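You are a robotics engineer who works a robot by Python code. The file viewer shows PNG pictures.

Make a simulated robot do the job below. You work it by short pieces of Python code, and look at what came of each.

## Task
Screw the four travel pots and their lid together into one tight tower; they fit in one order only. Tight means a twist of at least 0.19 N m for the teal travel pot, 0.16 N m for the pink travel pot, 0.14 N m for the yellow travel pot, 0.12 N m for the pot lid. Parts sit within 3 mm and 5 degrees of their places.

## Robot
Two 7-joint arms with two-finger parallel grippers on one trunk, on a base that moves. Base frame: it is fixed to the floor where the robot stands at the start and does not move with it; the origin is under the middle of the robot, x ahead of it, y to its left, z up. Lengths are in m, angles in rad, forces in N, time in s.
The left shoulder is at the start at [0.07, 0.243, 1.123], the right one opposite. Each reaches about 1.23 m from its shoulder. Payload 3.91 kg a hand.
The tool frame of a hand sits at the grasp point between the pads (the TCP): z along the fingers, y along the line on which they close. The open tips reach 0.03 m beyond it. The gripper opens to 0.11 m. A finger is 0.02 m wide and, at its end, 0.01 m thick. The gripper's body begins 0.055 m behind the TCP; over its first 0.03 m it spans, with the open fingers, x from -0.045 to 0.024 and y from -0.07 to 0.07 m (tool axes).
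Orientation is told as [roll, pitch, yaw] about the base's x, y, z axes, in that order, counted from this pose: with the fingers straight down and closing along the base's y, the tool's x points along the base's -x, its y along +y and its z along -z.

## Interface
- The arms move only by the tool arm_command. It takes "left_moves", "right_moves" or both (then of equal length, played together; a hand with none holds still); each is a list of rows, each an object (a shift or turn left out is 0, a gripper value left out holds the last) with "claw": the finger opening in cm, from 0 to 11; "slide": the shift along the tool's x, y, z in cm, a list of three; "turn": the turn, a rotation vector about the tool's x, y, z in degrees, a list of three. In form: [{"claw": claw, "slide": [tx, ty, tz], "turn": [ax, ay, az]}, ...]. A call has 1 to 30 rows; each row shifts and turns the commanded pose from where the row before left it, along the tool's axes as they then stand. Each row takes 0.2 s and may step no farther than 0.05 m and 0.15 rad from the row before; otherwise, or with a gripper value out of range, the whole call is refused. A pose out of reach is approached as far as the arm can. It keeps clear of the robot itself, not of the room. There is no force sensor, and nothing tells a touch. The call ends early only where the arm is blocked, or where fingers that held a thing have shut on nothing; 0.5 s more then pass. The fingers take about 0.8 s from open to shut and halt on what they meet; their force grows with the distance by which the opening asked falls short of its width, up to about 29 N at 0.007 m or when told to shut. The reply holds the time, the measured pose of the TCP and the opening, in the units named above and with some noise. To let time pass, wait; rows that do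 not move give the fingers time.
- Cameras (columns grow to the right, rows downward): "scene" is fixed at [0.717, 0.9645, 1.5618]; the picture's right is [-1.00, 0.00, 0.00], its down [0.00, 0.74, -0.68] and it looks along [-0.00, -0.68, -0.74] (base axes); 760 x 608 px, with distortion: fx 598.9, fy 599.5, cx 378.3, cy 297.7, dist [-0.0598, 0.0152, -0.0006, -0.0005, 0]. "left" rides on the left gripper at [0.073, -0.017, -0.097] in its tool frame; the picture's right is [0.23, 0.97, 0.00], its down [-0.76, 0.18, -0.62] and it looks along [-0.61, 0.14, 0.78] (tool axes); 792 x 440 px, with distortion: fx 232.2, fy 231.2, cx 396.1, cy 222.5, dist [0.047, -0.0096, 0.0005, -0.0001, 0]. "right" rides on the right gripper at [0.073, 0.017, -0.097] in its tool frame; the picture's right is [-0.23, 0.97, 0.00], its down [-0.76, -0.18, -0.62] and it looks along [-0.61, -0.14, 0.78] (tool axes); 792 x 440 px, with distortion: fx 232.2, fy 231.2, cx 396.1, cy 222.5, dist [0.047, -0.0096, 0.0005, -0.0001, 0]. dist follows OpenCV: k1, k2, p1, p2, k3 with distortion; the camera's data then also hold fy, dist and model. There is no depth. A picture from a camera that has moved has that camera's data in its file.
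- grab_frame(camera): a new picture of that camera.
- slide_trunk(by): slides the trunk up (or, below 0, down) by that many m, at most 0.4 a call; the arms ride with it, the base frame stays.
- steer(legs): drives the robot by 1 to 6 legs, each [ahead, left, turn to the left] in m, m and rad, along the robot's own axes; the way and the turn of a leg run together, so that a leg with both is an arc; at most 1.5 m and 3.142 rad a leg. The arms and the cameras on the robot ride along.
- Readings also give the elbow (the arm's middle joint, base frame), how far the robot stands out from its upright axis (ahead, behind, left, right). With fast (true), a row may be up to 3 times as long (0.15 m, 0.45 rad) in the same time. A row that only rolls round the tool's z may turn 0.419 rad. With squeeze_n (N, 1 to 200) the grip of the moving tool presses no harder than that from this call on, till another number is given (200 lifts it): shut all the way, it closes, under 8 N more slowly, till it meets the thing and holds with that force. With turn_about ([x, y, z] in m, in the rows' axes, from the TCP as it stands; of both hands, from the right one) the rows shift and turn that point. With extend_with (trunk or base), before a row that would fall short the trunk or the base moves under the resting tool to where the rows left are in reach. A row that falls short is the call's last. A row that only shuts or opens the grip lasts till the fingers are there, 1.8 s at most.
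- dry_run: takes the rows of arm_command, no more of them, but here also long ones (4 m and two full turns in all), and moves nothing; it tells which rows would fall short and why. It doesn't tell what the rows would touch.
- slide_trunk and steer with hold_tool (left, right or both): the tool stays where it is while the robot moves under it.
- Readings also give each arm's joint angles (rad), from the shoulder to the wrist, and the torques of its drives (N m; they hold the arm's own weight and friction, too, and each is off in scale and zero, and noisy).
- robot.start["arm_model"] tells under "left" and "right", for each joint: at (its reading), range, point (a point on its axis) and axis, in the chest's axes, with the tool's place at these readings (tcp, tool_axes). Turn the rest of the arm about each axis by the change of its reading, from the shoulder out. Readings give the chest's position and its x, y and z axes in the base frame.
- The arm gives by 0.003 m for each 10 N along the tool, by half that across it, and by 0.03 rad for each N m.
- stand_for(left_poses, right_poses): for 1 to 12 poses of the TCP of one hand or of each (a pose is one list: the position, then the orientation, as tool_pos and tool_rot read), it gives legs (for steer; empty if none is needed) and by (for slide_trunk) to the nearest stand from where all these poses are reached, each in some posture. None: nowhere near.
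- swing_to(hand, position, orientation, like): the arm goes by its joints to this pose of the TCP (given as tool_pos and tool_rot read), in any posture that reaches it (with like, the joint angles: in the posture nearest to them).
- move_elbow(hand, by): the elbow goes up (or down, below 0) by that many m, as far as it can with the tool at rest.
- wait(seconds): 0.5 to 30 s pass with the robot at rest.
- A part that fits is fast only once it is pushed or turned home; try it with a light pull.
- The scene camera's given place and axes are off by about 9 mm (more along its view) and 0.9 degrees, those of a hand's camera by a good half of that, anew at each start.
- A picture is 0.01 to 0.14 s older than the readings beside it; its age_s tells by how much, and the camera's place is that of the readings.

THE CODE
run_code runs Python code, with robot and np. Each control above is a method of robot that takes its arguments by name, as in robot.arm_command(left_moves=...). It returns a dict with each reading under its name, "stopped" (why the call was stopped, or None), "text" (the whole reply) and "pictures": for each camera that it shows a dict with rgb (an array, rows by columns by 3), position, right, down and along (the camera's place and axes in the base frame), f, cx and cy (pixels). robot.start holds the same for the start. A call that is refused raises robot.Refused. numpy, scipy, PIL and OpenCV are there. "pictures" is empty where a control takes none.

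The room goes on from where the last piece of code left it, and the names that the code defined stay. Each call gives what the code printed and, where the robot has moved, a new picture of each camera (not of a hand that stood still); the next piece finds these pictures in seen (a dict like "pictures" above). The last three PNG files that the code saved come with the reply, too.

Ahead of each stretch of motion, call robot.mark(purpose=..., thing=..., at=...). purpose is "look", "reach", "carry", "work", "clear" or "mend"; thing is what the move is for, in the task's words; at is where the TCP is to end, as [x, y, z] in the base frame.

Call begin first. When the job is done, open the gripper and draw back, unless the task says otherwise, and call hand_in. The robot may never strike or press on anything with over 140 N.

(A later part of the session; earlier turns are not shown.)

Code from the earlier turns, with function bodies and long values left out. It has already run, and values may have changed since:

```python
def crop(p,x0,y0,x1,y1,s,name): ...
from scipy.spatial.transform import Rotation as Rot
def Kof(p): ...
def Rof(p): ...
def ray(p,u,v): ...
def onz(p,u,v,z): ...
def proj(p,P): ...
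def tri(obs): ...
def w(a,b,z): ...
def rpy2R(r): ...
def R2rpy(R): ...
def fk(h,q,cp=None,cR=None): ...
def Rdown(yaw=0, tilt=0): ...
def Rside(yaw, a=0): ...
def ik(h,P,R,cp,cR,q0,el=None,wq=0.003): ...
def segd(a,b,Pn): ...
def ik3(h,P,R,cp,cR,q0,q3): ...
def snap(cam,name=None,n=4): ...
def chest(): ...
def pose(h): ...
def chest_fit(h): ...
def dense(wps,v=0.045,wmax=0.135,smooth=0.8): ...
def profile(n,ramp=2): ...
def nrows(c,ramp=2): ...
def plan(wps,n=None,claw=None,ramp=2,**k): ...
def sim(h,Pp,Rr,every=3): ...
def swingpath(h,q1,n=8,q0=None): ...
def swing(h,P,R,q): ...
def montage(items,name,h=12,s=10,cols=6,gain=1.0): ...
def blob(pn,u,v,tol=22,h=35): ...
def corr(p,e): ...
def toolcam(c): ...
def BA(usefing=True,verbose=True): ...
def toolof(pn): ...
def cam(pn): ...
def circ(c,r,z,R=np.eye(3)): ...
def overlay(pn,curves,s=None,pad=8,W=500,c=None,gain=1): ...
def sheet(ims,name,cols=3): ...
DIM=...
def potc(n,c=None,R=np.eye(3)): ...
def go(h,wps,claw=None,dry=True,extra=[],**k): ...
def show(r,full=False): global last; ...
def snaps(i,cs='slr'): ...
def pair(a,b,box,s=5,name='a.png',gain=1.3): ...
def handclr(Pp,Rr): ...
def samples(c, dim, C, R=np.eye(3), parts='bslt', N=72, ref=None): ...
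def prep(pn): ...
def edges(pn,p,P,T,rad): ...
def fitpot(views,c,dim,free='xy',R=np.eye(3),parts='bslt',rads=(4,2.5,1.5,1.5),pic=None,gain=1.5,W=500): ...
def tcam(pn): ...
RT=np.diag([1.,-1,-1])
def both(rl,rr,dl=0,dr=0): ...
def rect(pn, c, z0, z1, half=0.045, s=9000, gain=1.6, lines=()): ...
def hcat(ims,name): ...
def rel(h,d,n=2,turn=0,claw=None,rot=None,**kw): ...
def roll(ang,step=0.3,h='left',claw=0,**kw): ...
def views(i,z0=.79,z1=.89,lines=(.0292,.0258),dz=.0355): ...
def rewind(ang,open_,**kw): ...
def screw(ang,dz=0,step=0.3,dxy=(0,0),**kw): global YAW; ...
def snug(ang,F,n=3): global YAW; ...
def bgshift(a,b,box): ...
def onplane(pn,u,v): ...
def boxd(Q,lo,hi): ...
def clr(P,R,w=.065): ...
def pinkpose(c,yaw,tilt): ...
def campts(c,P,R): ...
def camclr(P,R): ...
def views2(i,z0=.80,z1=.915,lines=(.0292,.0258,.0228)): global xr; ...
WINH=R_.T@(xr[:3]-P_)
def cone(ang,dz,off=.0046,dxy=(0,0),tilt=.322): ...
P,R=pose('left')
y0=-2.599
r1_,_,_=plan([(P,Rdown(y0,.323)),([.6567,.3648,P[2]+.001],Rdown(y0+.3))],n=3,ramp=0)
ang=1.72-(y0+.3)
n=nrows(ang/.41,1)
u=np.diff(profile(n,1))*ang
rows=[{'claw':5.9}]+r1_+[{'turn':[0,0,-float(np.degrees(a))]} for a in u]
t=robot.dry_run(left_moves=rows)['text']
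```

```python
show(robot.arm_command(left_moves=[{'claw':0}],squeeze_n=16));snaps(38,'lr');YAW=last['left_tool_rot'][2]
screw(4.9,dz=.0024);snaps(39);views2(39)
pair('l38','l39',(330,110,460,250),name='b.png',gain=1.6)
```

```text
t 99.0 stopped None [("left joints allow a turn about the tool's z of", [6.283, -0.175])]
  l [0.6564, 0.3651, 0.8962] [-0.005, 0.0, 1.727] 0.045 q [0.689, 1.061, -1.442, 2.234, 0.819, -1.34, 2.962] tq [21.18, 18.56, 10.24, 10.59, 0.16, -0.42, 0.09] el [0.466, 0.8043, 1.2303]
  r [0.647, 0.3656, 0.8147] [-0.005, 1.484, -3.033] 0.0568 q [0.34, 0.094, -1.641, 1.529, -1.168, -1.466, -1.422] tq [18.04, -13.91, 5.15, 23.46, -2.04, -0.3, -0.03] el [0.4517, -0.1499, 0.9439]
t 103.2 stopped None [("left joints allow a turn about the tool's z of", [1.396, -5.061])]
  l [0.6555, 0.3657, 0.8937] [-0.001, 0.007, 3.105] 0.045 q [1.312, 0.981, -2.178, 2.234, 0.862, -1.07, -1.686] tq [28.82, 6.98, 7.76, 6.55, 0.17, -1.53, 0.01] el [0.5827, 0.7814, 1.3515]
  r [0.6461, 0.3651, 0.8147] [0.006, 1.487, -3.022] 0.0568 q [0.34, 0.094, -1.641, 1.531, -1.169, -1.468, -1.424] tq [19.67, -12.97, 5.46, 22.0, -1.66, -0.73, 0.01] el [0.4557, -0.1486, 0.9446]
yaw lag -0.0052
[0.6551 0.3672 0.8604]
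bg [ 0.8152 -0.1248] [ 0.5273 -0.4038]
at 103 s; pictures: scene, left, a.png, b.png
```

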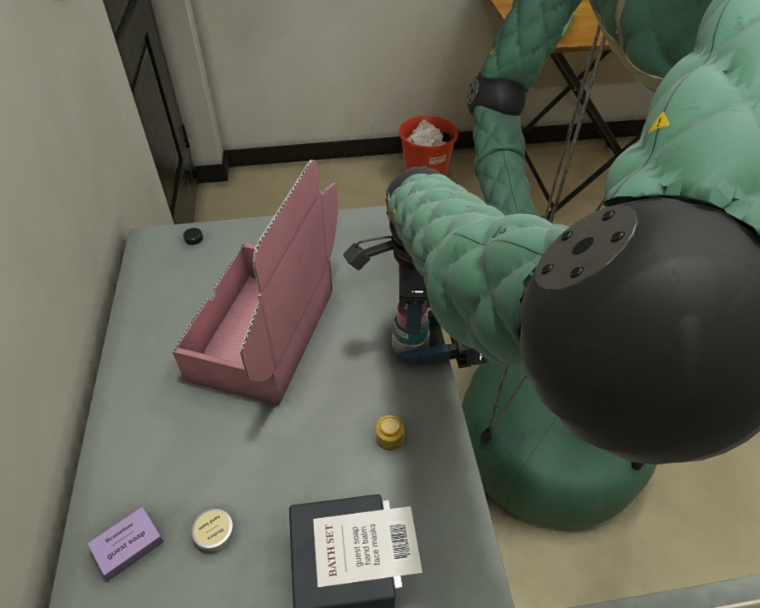

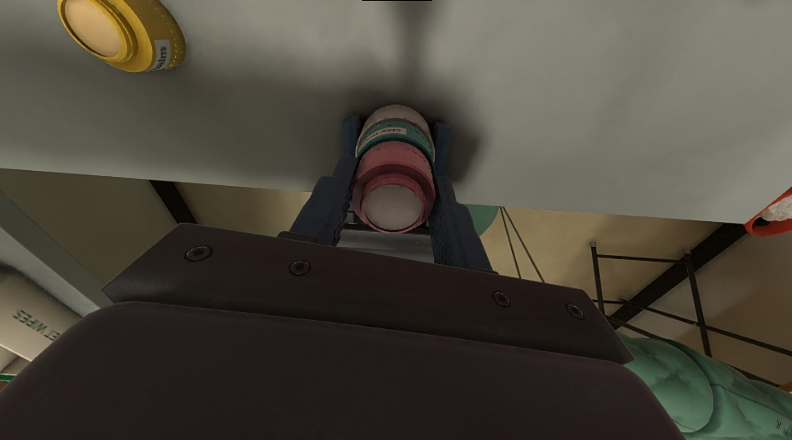

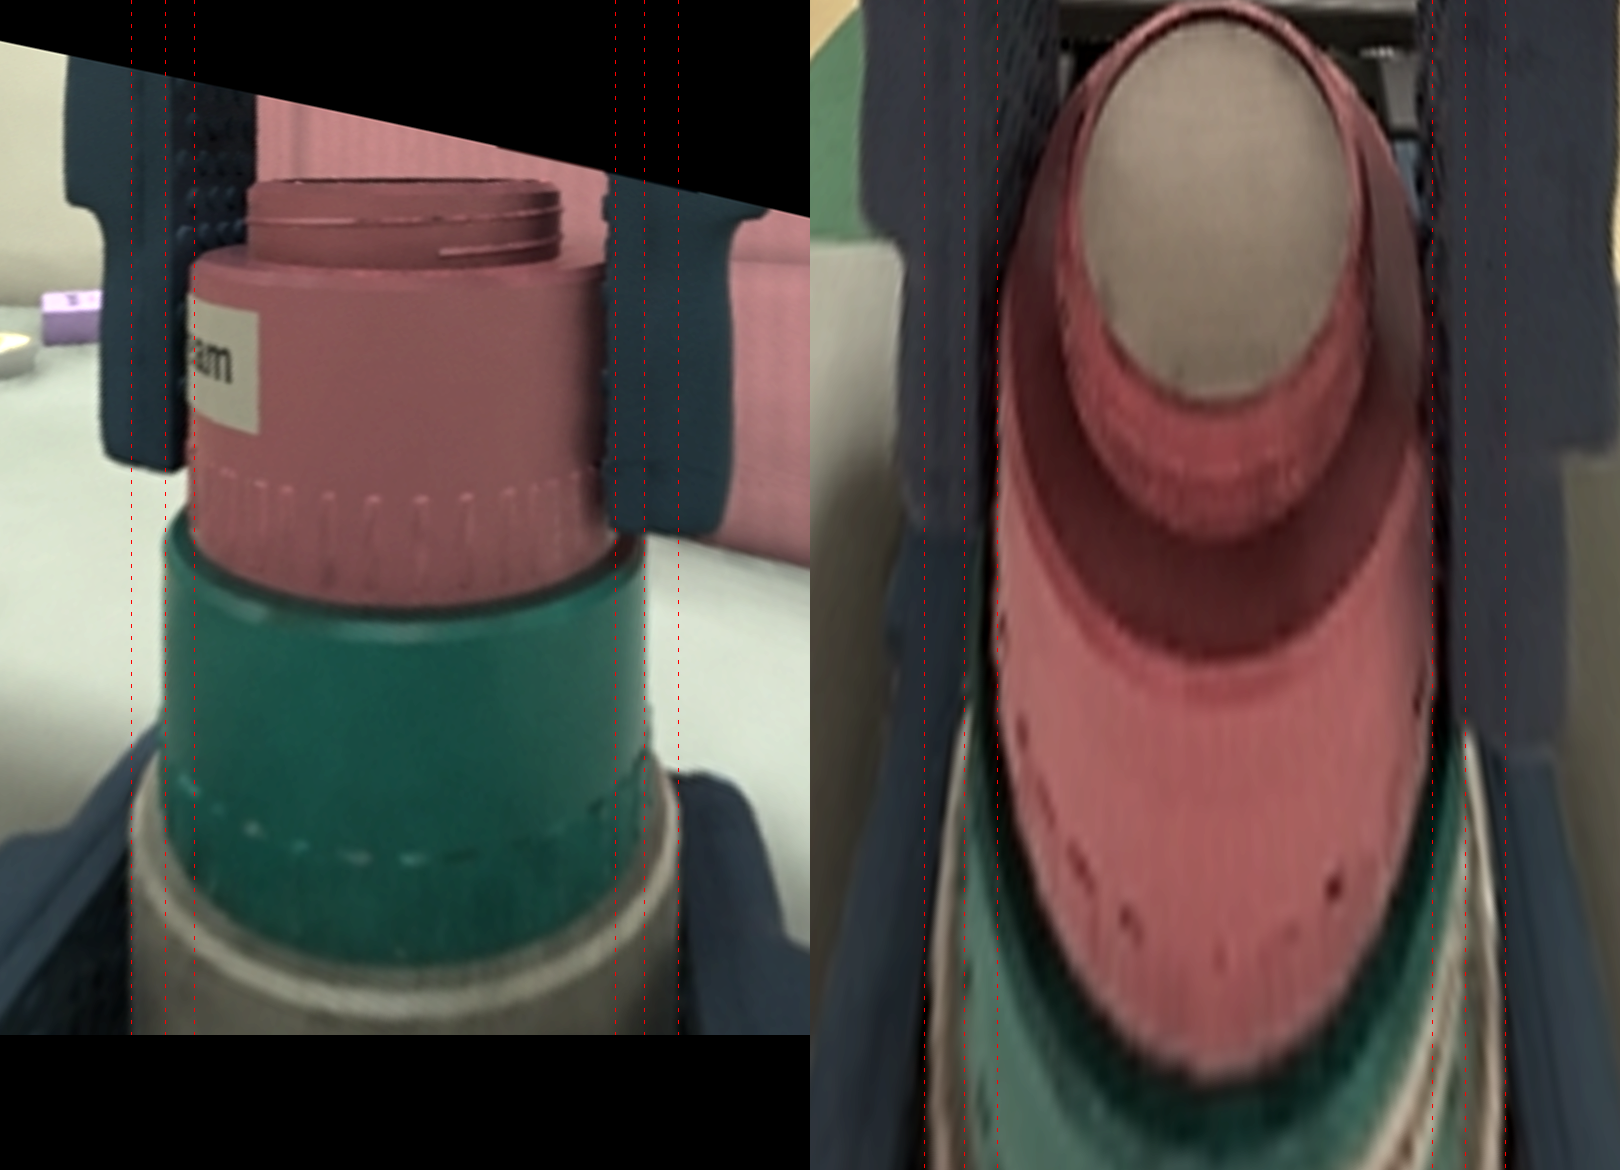

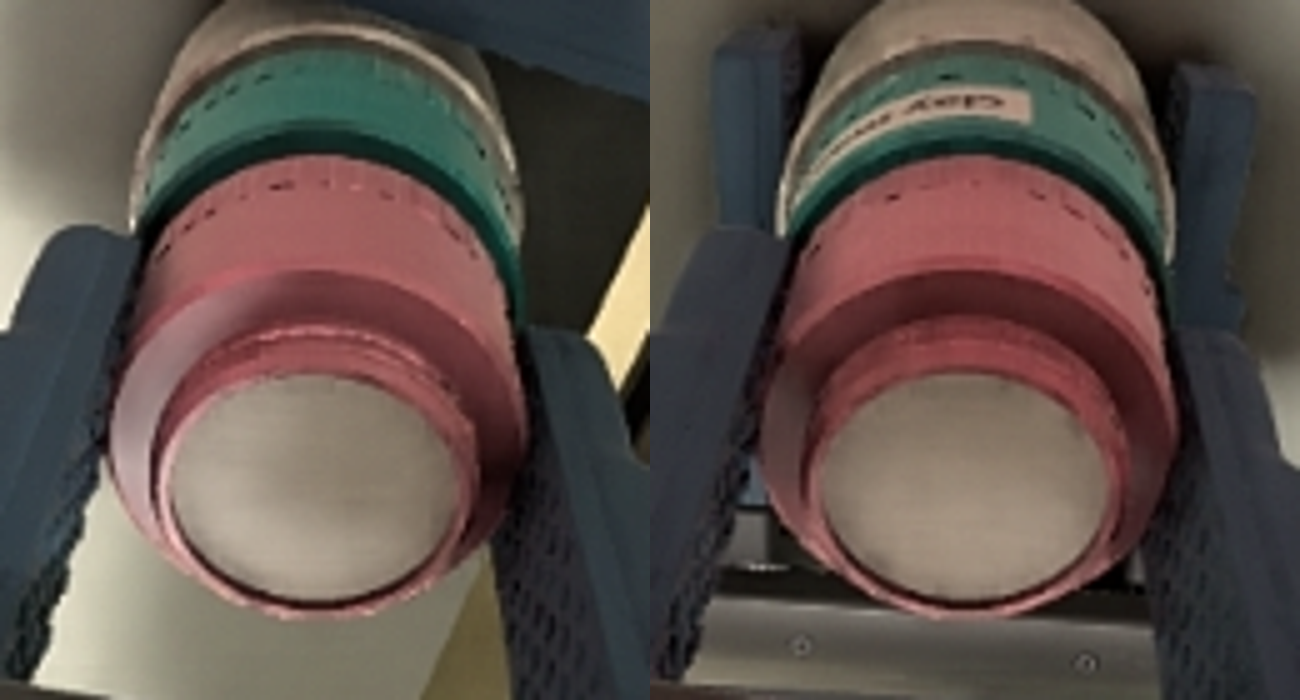

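```python
YAW-=.005
screw(.95,dz=.0003,step=.18);snaps(40);views2(40)
pair('r39','r40',(300,0,470,280),s=4,name='b.png',gain=1.8)
```

```text
t 104.8 stopped None [("left joints allow a turn about the tool's z of", [0.524, -6.283])]
  l [0.6556, 0.3653, 0.8932] [-0.006, -0.005, 2.162] 0.0455 q [1.342, 0.965, -2.213, 2.232, 0.869, -1.058, -2.615] tq [27.9, 4.4, 8.01, 8.11, 0.16, -1.13, -0.16] el [0.5897, 0.7778, 1.358]
  r [0.646, 0.3647, 0.8147] [0.028, 1.485, -3.007] 0.0568 q [0.339, 0.091, -1.639, 1.527, -1.171, -1.477, -1.428] tq [19.46, -12.47, 5.43, 21.19, -1.72, -0.6, 0.09] el [0.4521, -0.1449, 0.9428]
yaw lag 0.0068
[0.6555 0.3673 0.8603]
bg [-3.7725  0.5972] [-3.2403  0.9027]
at 105 s; pictures: scene, left, a.png, b.png
```

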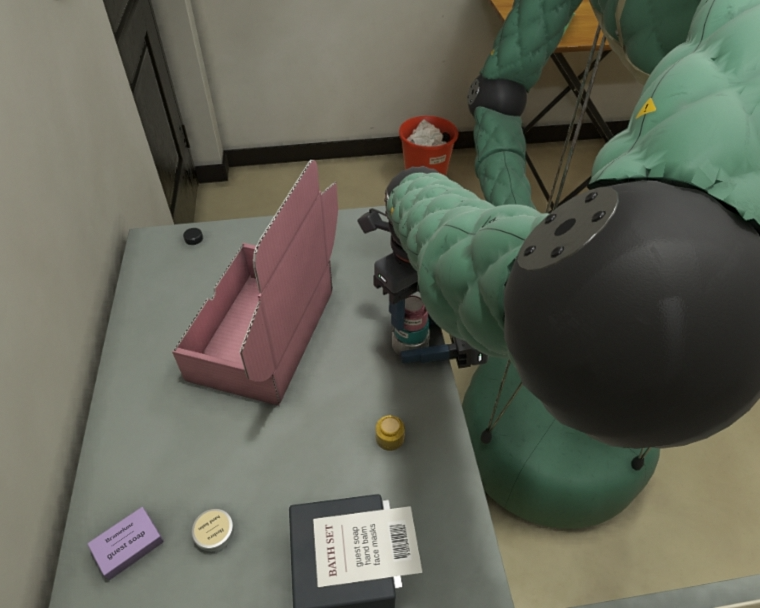

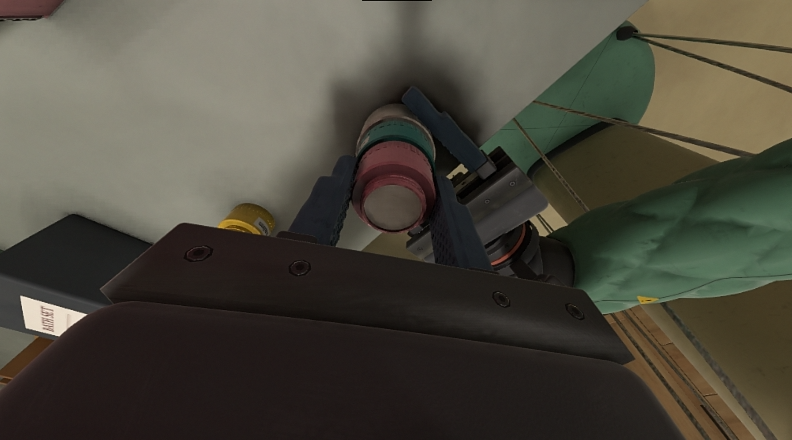

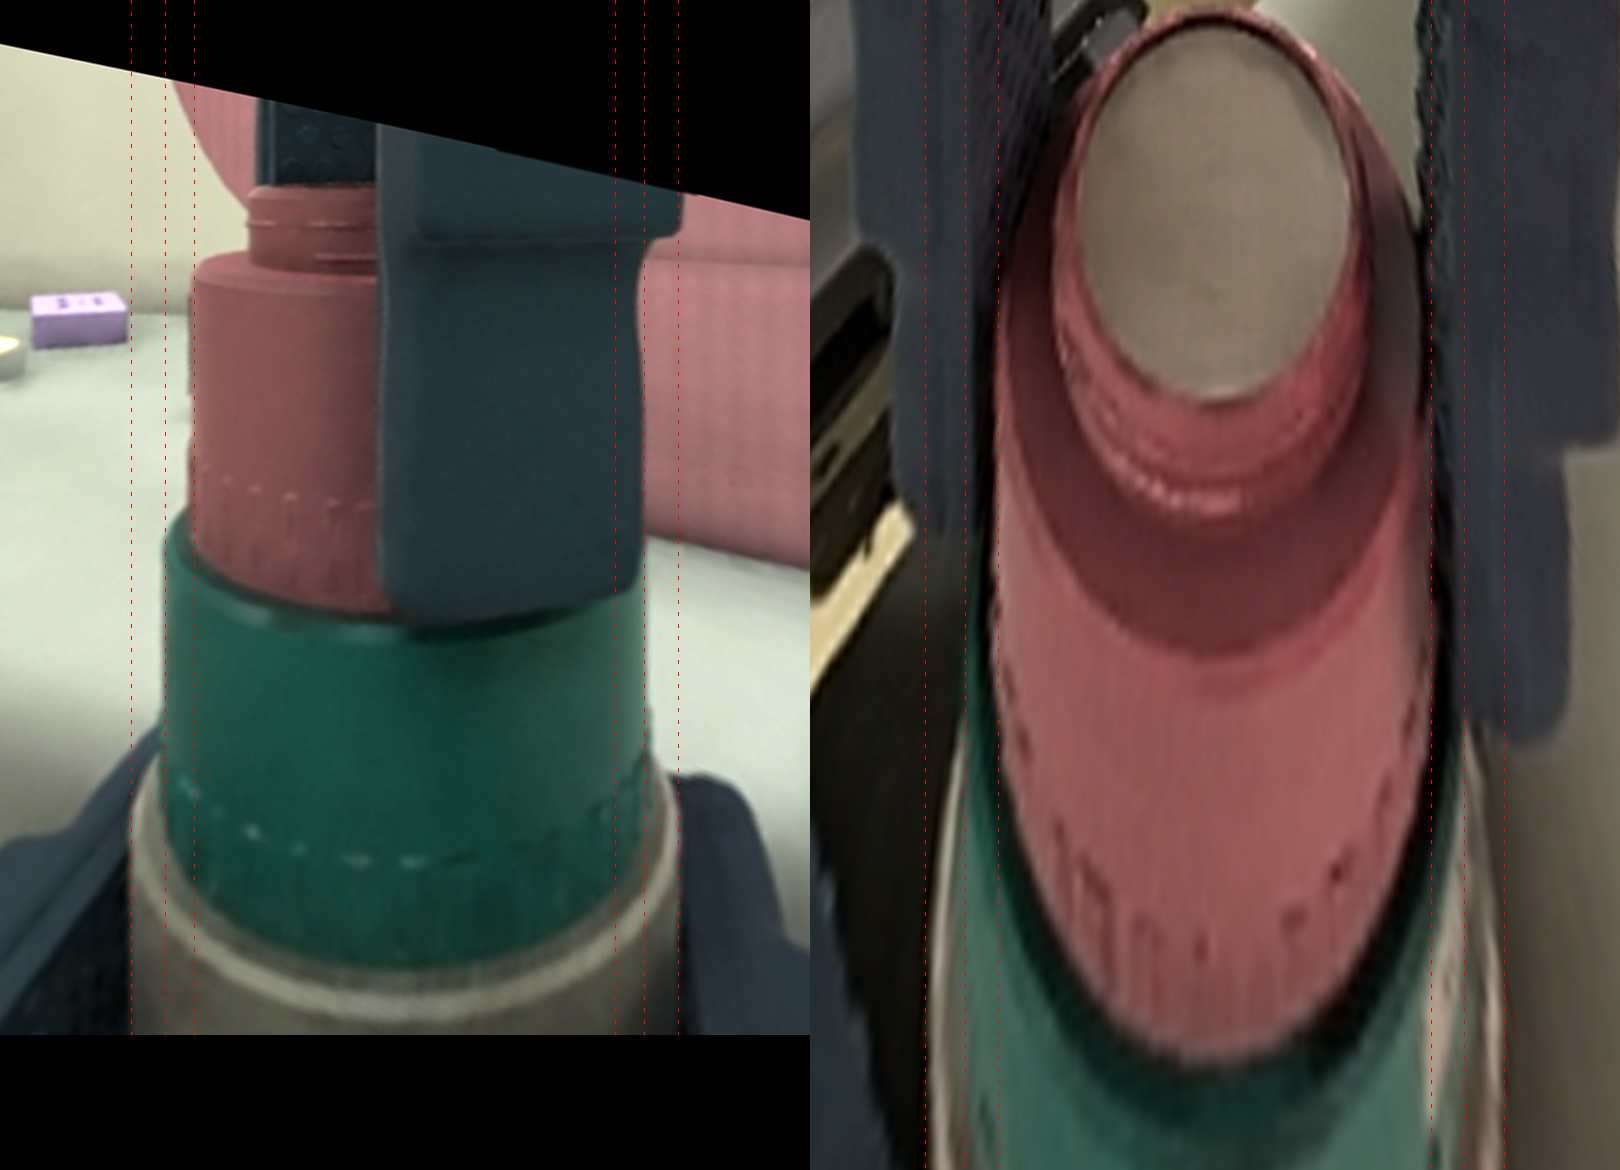

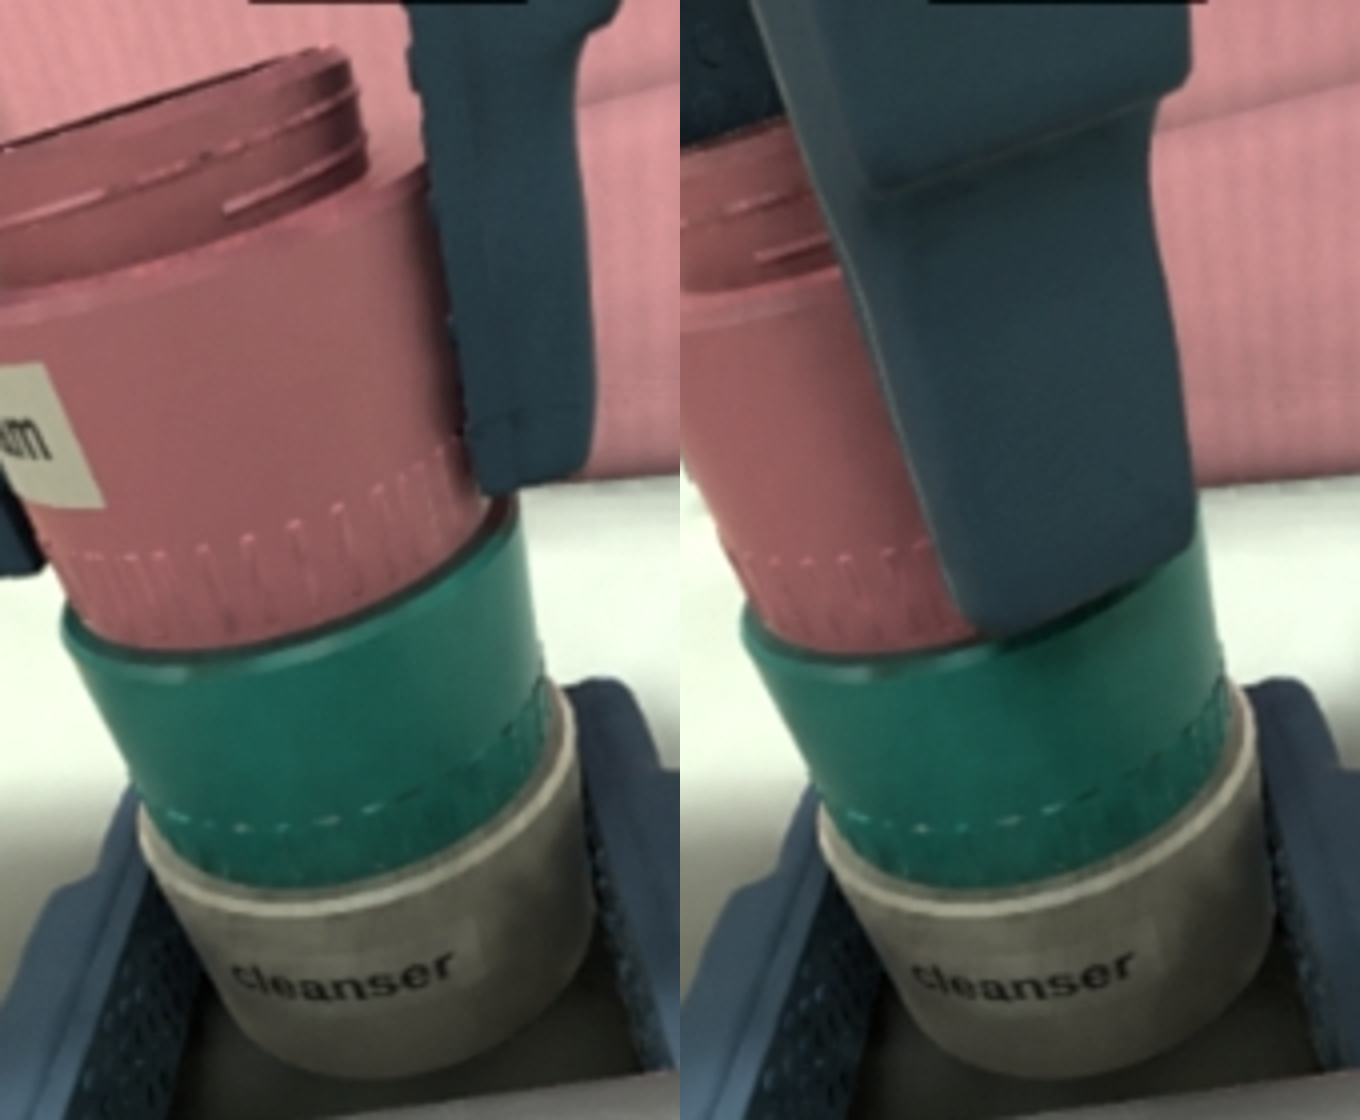

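```python
P,R=pose('left');R=Rdown(YAW)
wps=[(P+[0,0,.058],Rdown(-3.0)),([.668,.45,.95],Rdown(-1.5)),([.6953,.528,.92],Rdown(0.1)),([.6953,.5328,.872],Rdown(0.8))]
rows,Pp,Rr=plan([(P,R)]+wps,wmax=.33,v=.04);print(len(rows));sim('left',Pp,Rr,4);hc=np.array([clr(a,b).min() for a,b in zip(Pp,Rr)]);print(hc);print(Pp[:8])
t=robot.dry_run(left_moves=rows)['text'];print(t)
if 'every' in t and min(hc)>.02:
    robot.mark(purpose='clear',thing='pink travel pot',at=[float(x) for x in P])
    show(robot.arm_command(left_moves=[{'claw':6.0}]));print('free yaw',last['left_tool_rot'][2],YAW+2*np.pi);snaps(41,'lr');print(bgshift('r40','r41',(572,3,622,40)),R2rpy(toolof('l40')[1]),R2rpy(toolof('l41')[1]))
    robot.mark(purpose='reach',thing='yellow travel pot',at=[.6953,.5328,.834])
    show(robot.arm_command(left_moves=rows,fast=True));snaps(42)
    pic=[];x=fitpot(['l42'],[.6953,.534,.799],DIM['yel'],'xy',pic=pic);fitpot(['l42'],x[:3],DIM['yel'],'xyz',pic=pic);sheet(pic,'a.png');print(toolof('l42')[0])
    P_,R_=toolof('r42');hcat([rect('r42',P_+R_@WINH,.78,.915,lines=(.0292,.0258,.0228))],'b.png')
```

```text
17
0 [0.656 0.365 0.893] [ 1.34  0.97 -2.21  2.23  0.89 -1.05 -2.63] 0.0 el [0.6  0.78 1.35] clr 0.156
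4 [0.656 0.368 0.941] [ 1.27  1.06 -2.03  2.3   0.94 -1.17 -1.73] 0.0 el [0.55 0.81 1.35] clr 0.157
8 [0.665 0.431 0.95 ] [ 1.16  1.21 -1.87  2.28  0.98 -1.18 -0.61] 0.0 el [0.48 0.85 1.35] clr 0.167
12 [0.685 0.498 0.931] [ 1.05  1.29 -1.75  2.19  1.02 -1.13  0.52] 0.0 el [0.43 0.86 1.35] clr 0.169
16 [0.695 0.532 0.879] [ 0.93  1.28 -1.68  2.08  1.   -1.06  1.65] 0.0 el [0.43 0.86 1.33] clr 0.169
17 [0.695 0.533 0.872] [ 0.91  1.28 -1.67  2.07  0.99 -1.05  1.76] 0.0 el [0.43 0.86 1.33] clr 0.169
[0.0433 0.0409 0.0399 0.0486 0.0528 0.0681 0.0943 0.1028 0.109  0.1073 0.1107 0.1162 0.1193 0.1208 0.1152 0.111  0.1073 0.1066]
[[0.6556 0.3653 0.8932]
 [0.6556 0.3653 0.8988]
 [0.6556 0.3653 0.9101]
 [0.6556 0.3655 0.9268]
 [0.656  0.3681 0.9413]
 [0.6574 0.3779 0.9491]
 [0.6599 0.3945 0.9507]
 [0.6626 0.4129 0.9505]]
every row is in reach
t 105.6 stopped None [("left joints allow a turn about the tool's z of", [0.524, -6.283])]
  l [0.6567, 0.367, 0.8946] [-0.003, -0.002, 2.152] 0.0604 q [1.344, 0.967, -2.217, 2.232, 0.871, -1.054, -2.627] tq [30.13, 3.64, 10.79, 8.6, 0.03, -0.43, 0.08] el [0.5912, 0.7784, 1.3587]
  r [0.6472, 0.3647, 0.8147] [-0.006, 1.485, -3.033] 0.0568 q [0.34, 0.094, -1.641, 1.531, -1.169, -1.468, -1.424] tq [17.86, -13.95, 4.37, 21.95, -1.69, -0.44, 0.0] el [0.4535, -0.1475, 0.9452]
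free yaw 2.152 2.155185307179586
[ 4.1854 -0.8152] [-0.0039 -0.0058  2.1607] [-0.004  -0.0052  2.1519]
t 109.4 stopped None [("left joints allow a turn about the tool's z of", [4.887, -1.222])]
  l [0.6962, 0.5354, 0.8736] [0.0, -0.001, 0.801] 0.0604 q [0.894, 1.279, -1.651, 2.07, 0.983, -1.054, 1.758] tq [20.82, 20.0, 13.13, 7.68, 0.12, -0.45, -0.08] el [0.4195, 0.858, 1.332]
  r [0.647, 0.3649, 0.8147] [-0.004, 1.487, -3.033] 0.0568 q [0.34, 0.096, -1.639, 1.534, -1.168, -1.468, -1.424] tq [17.88, -13.5, 5.16, 23.09, -1.65, -0.45, 0.04] el [0.455, -0.1499, 0.9426]
['l42'] c [0.6941 0.535  0.799 ] dim [0.0198 0.0266 0.0126 0.0346] tilt [0. 0.] med 0.58 167
['l42'] c [0.6938 0.5344 0.8013] dim [0.0198 0.0266 0.0126 0.0346] tilt [0. 0.] med 0.25 148
[0.6942 0.5367 0.8747]
at 109 s; pictures: scene, left, a.png, b.png
```

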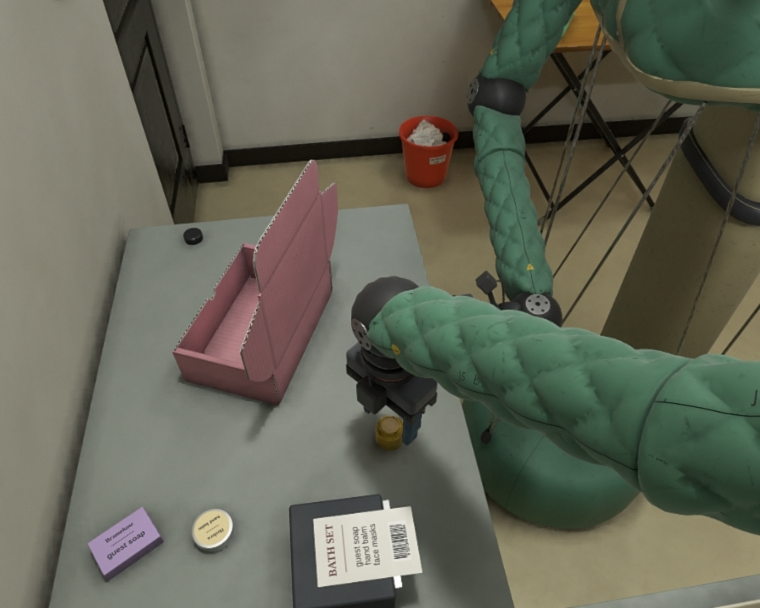

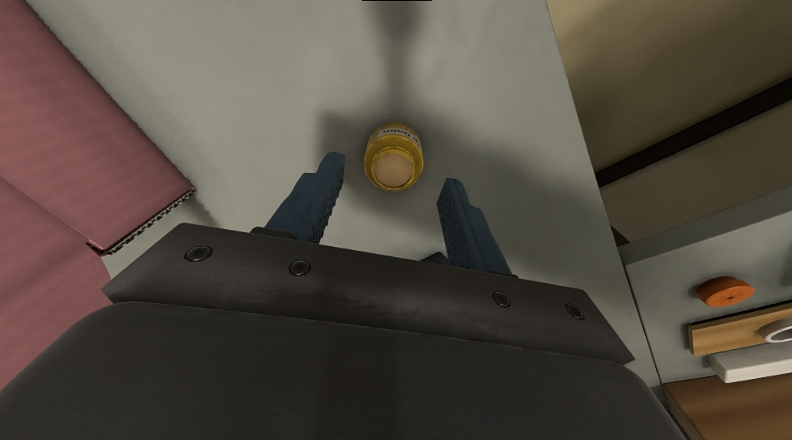

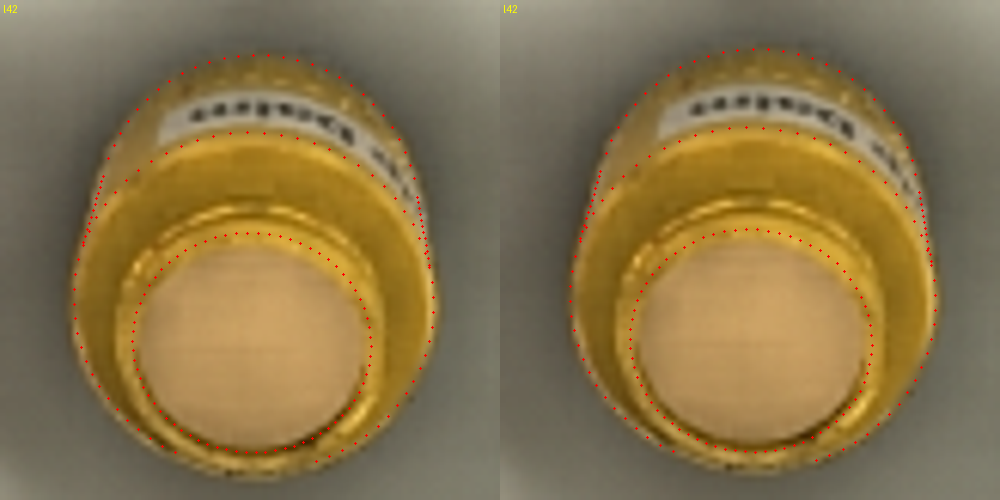

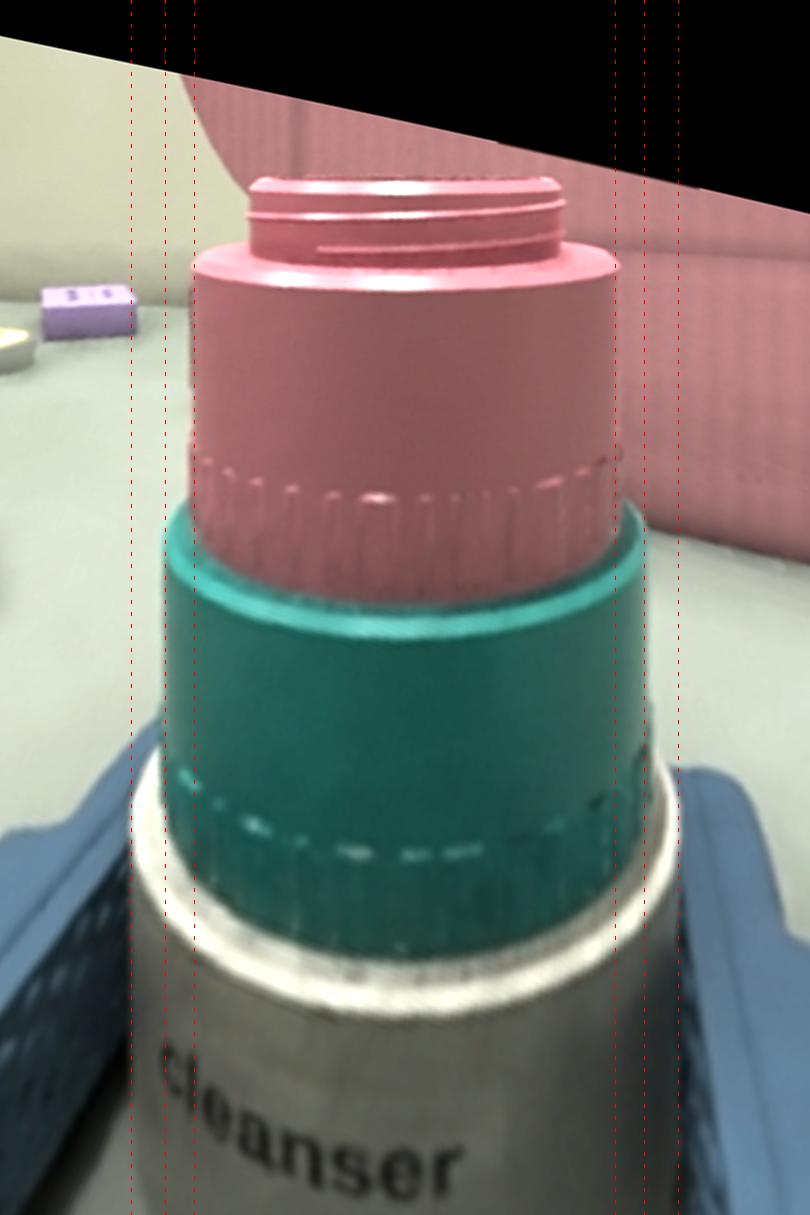

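```python
rel('left',[-.0002,-.0018,-.039],n=4,claw=5.3);snaps(43,'l')
pic=[];x=fitpot([tcam('l43')],[0,0,.0355],DIM['yel'],'xyz',R=RT,pic=pic);fitpot([tcam('l43')],[0,0,.0355],DIM['yel'],'xy',R=RT,pic=pic);sheet(pic,'a.png');print(toolof('l43')[0])
```

```text
t 110.6 stopped None [("left joints allow a turn about the tool's z of", [5.061, -1.222])]
  l [0.6963, 0.5324, 0.836] [0.004, -0.004, 0.8] 0.0531 q [0.852, 1.236, -1.658, 2.014, 0.946, -1.021, 1.772] tq [22.19, 20.15, 11.69, 7.6, 0.18, -0.47, 0.11] el [0.4276, 0.8483, 1.3146]
  r [0.6471, 0.3648, 0.8147] [-0.006, 1.485, -3.034] 0.0568 q [0.34, 0.096, -1.639, 1.534, -1.168, -1.468, -1.424] tq [18.18, -13.84, 4.4, 21.97, -1.58, -0.3, 0.15] el [0.455, -0.1499, 0.9426]
['l43'] c [0.0004 0.0009 0.0374] dim [0.0198 0.0266 0.0126 0.0346] tilt [0. 0.] med 0.24 136
['l43'] c [0.0013 0.0009 0.0355] dim [0.0198 0.0266 0.0126 0.0346] tilt [0. 0.] med 0.49 134
[0.696  0.533  0.8368]
at 111 s; pictures: scene, left, a.png
```

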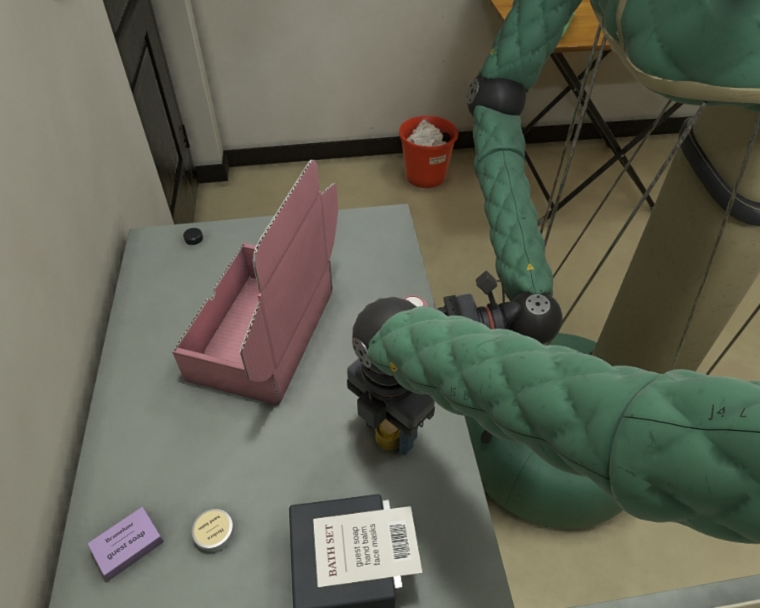

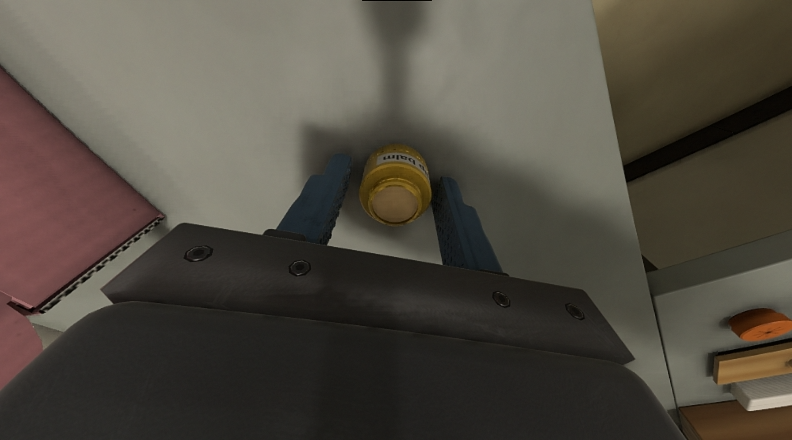

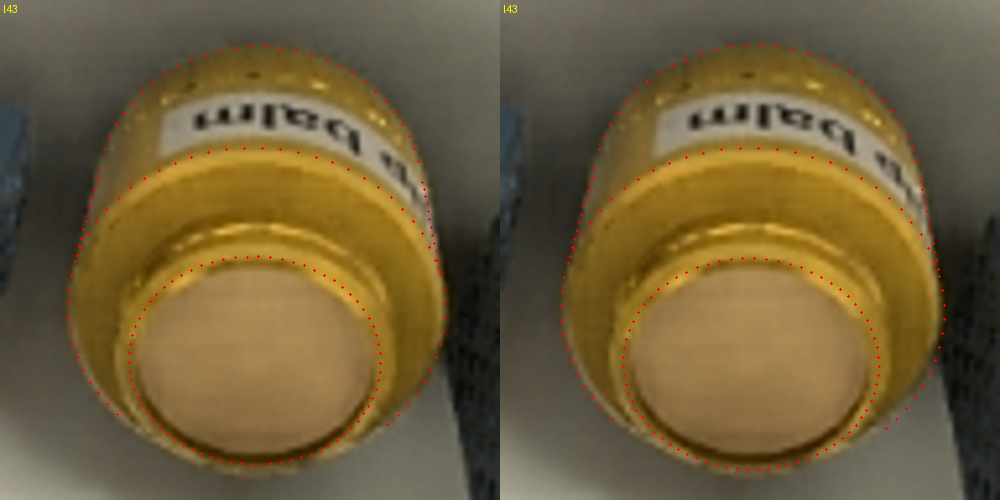

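```python
show(robot.arm_command(left_moves=[{'claw':0}],squeeze_n=200));snaps(44,'l')
P,R=pose('left');R1=Rdown(1.4)
robot.mark(purpose='carry',thing='yellow travel pot',at=[.6563,.3655,.928])
go('left',[(P+[0,-.01,.07],Rdown(.85)),([.667,.43,.958],R1),([.6563,.3657,.958],R1),([.6563,.3655,.9385],R1)],claw=0,v=0.035,smooth=.5)
snaps(45);pb=np.array([.0003,0,.0375]);LN=(.0258,.0228,.0198);views2(45,z0=.82,z1=.915,lines=LN)
fitpot([tcam('l45')],[0,0,.0375],DIM['yel'],'xyz',R=RT);
```

```text
t 111.8 stopped None [("left joints allow a turn about the tool's z of", [5.061, -1.222])]
  l [0.695, 0.5327, 0.8364] [0.001, -0.006, 0.801] 0.0388 q [0.848, 1.237, -1.656, 2.014, 0.939, -1.018, 1.775] tq [21.93, 21.37, 12.3, 6.72, 0.21, -0.59, -0.22] el [0.4292, 0.8535, 1.3134]
  r [0.647, 0.3648, 0.8146] [-0.006, 1.485, -3.034] 0.0568 q [0.34, 0.096, -1.639, 1.532, -1.168, -1.468, -1.424] tq [18.59, -14.29, 4.47, 22.23, -1.72, -0.08, 0.03] el [0.455, -0.1499, 0.9426]
t 114.4 stopped None [("left joints allow a turn about the tool's z of", [5.934, -0.349])]
  l [0.6569, 0.365, 0.9386] [0.003, 0.003, 1.394] 0.0388 q [0.866, 1.091, -1.573, 2.292, 0.892, -1.335, 2.679] tq [23.57, 15.94, 11.89, 9.21, 0.05, -0.5, -0.07] el [0.4865, 0.8143, 1.2756]
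  r [0.6467, 0.3651, 0.8147] [-0.002, 1.485, -3.031] 0.0568 q [0.34, 0.094, -1.641, 1.529, -1.169, -1.468, -1.422] tq [18.68, -13.48, 3.86, 22.07, -1.49, -0.18, 0.03] el [0.4529, -0.1479, 0.9472]
[0.6572 0.3659 0.9022]
bg [ 0.5261 -0.2321] [ 0.804  -0.1673]
['l45'] c [0.0003 0.     0.0358] dim [0.0198 0.0266 0.0126 0.0346] tilt [0. 0.] med 0.25 130
at 114 s; pictures: scene, left, a.png
```

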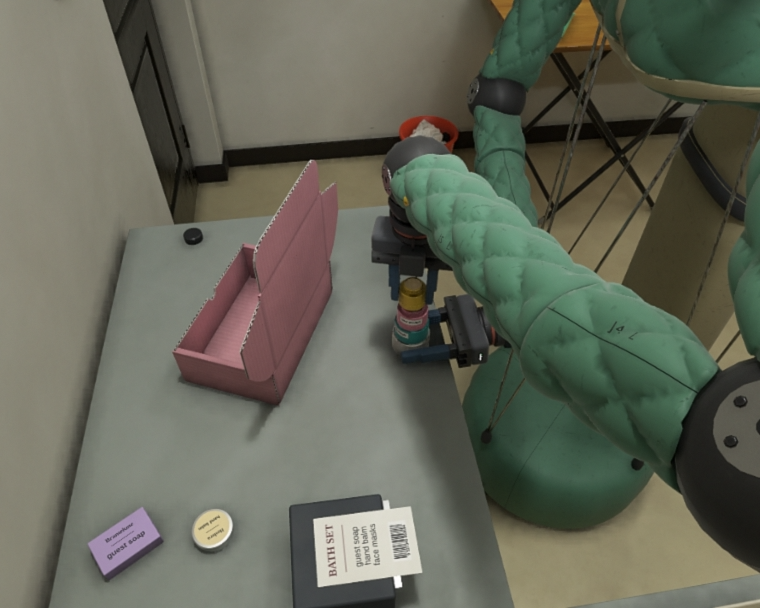

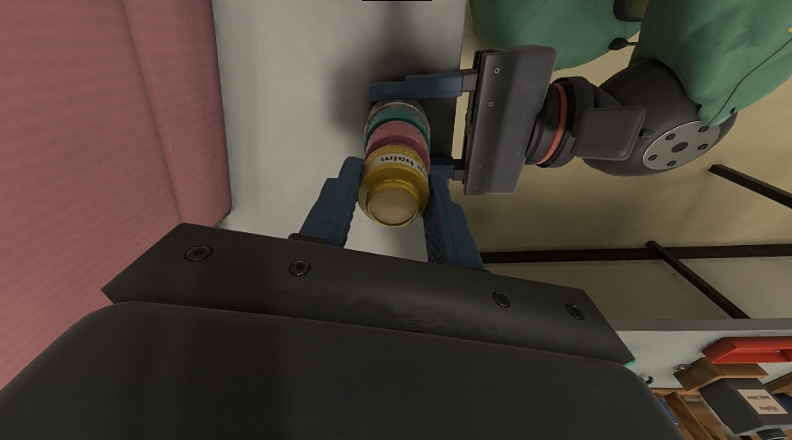

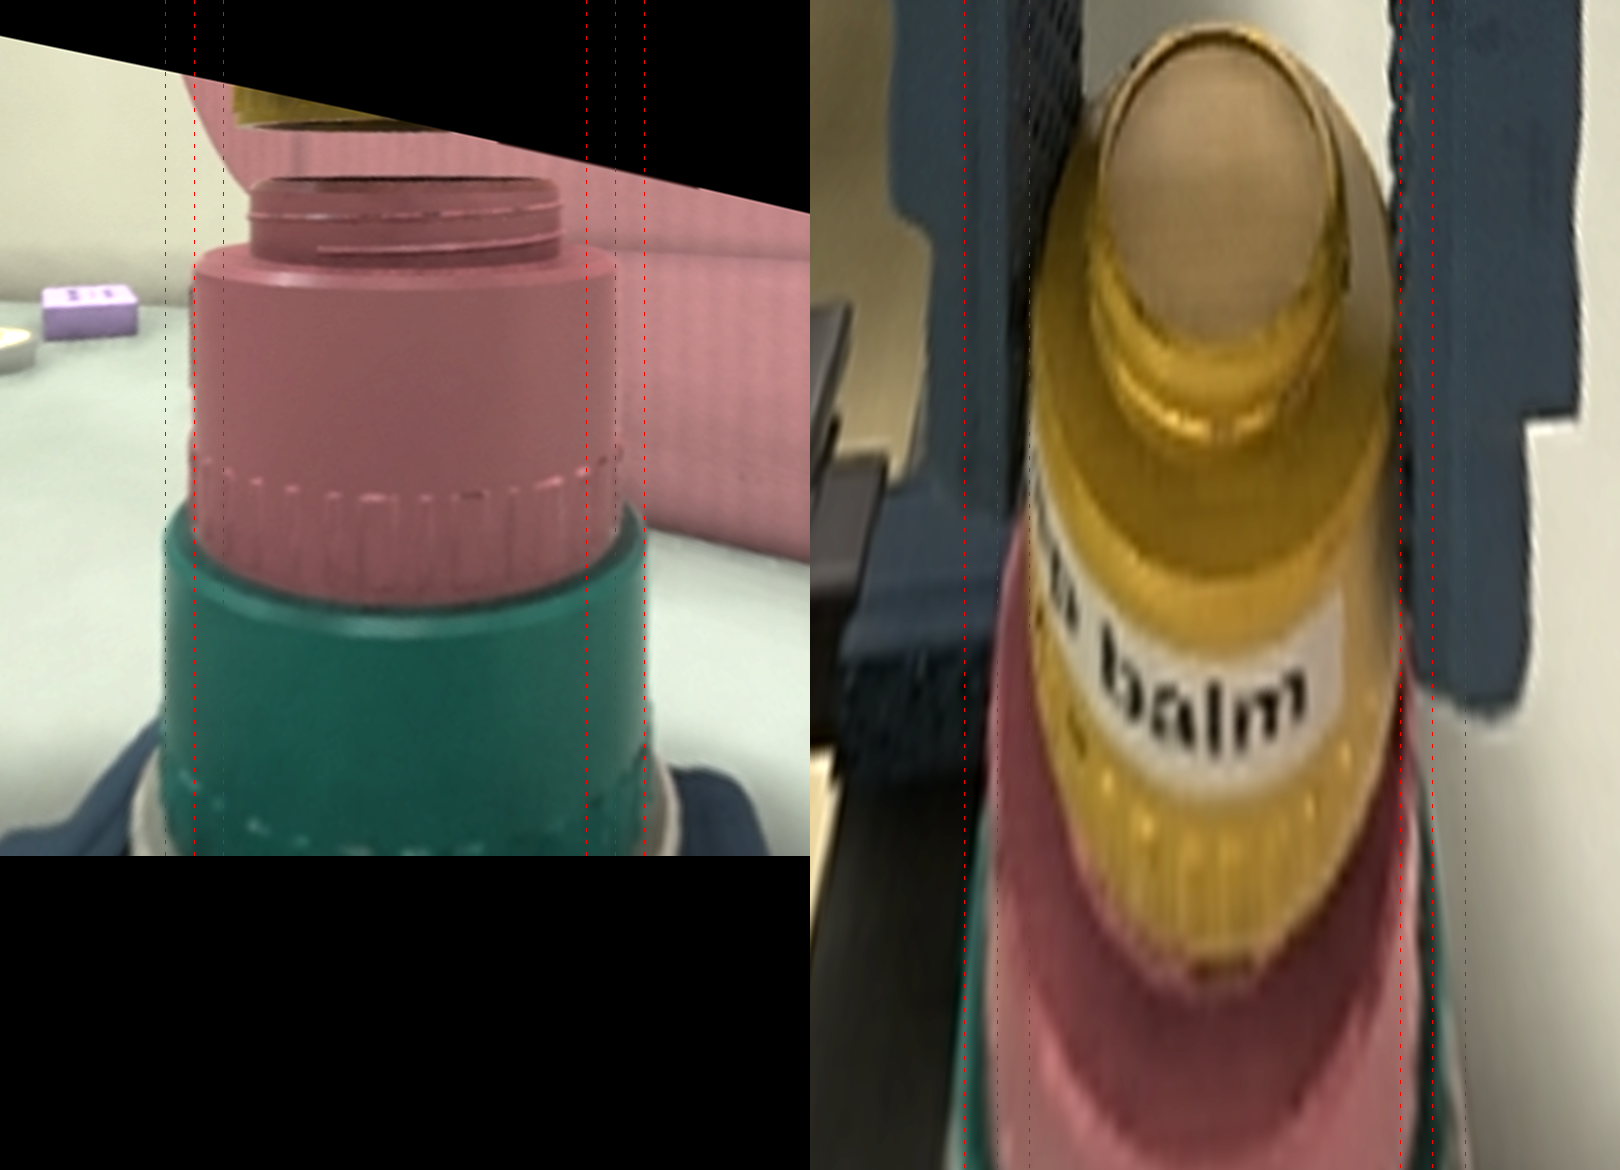

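```python
def seton(dxy,d1,d2):
    P,R=pose('left');steps=[np.array([dxy[0]/2,dxy[1]/2,-d1/2])]*2+[np.array([0,0,-d2*f]) for f in(.15,.25,.25,.2,.15)]
    show(robot.arm_command(left_moves=[{'claw':0,'slide':(R.T@s*100).tolist()} for s in steps]))
seton((-.00135,.0007),.004,.0082);snaps(46);views2(46,z0=.82,z1=.915,lines=LN)
```

```text
t 116.0 stopped None [("left joints allow a turn about the tool's z of", [5.934, -0.349])]
  l [0.6568, 0.3663, 0.9292] [0.002, -0.001, 1.392] 0.0388 q [0.852, 1.086, -1.576, 2.279, 0.878, -1.326, 2.677] tq [21.22, 15.69, 7.62, 7.83, 0.05, -0.44, -0.02] el [0.4879, 0.8119, 1.2691]
  r [0.6468, 0.3648, 0.8144] [-0.002, 1.48, -3.028] 0.0568 q [0.34, 0.094, -1.639, 1.529, -1.166, -1.466, -1.424] tq [19.58, -13.56, 4.61, 23.23, -2.35, -0.41, 0.05] el [0.4486, -0.1478, 0.9431]
[0.6558 0.3664 0.893 ]
bg [ 0.2069 -0.2107] [-0.6346 -0.4318]
at 116 s; pictures: scene, left, a.png
```

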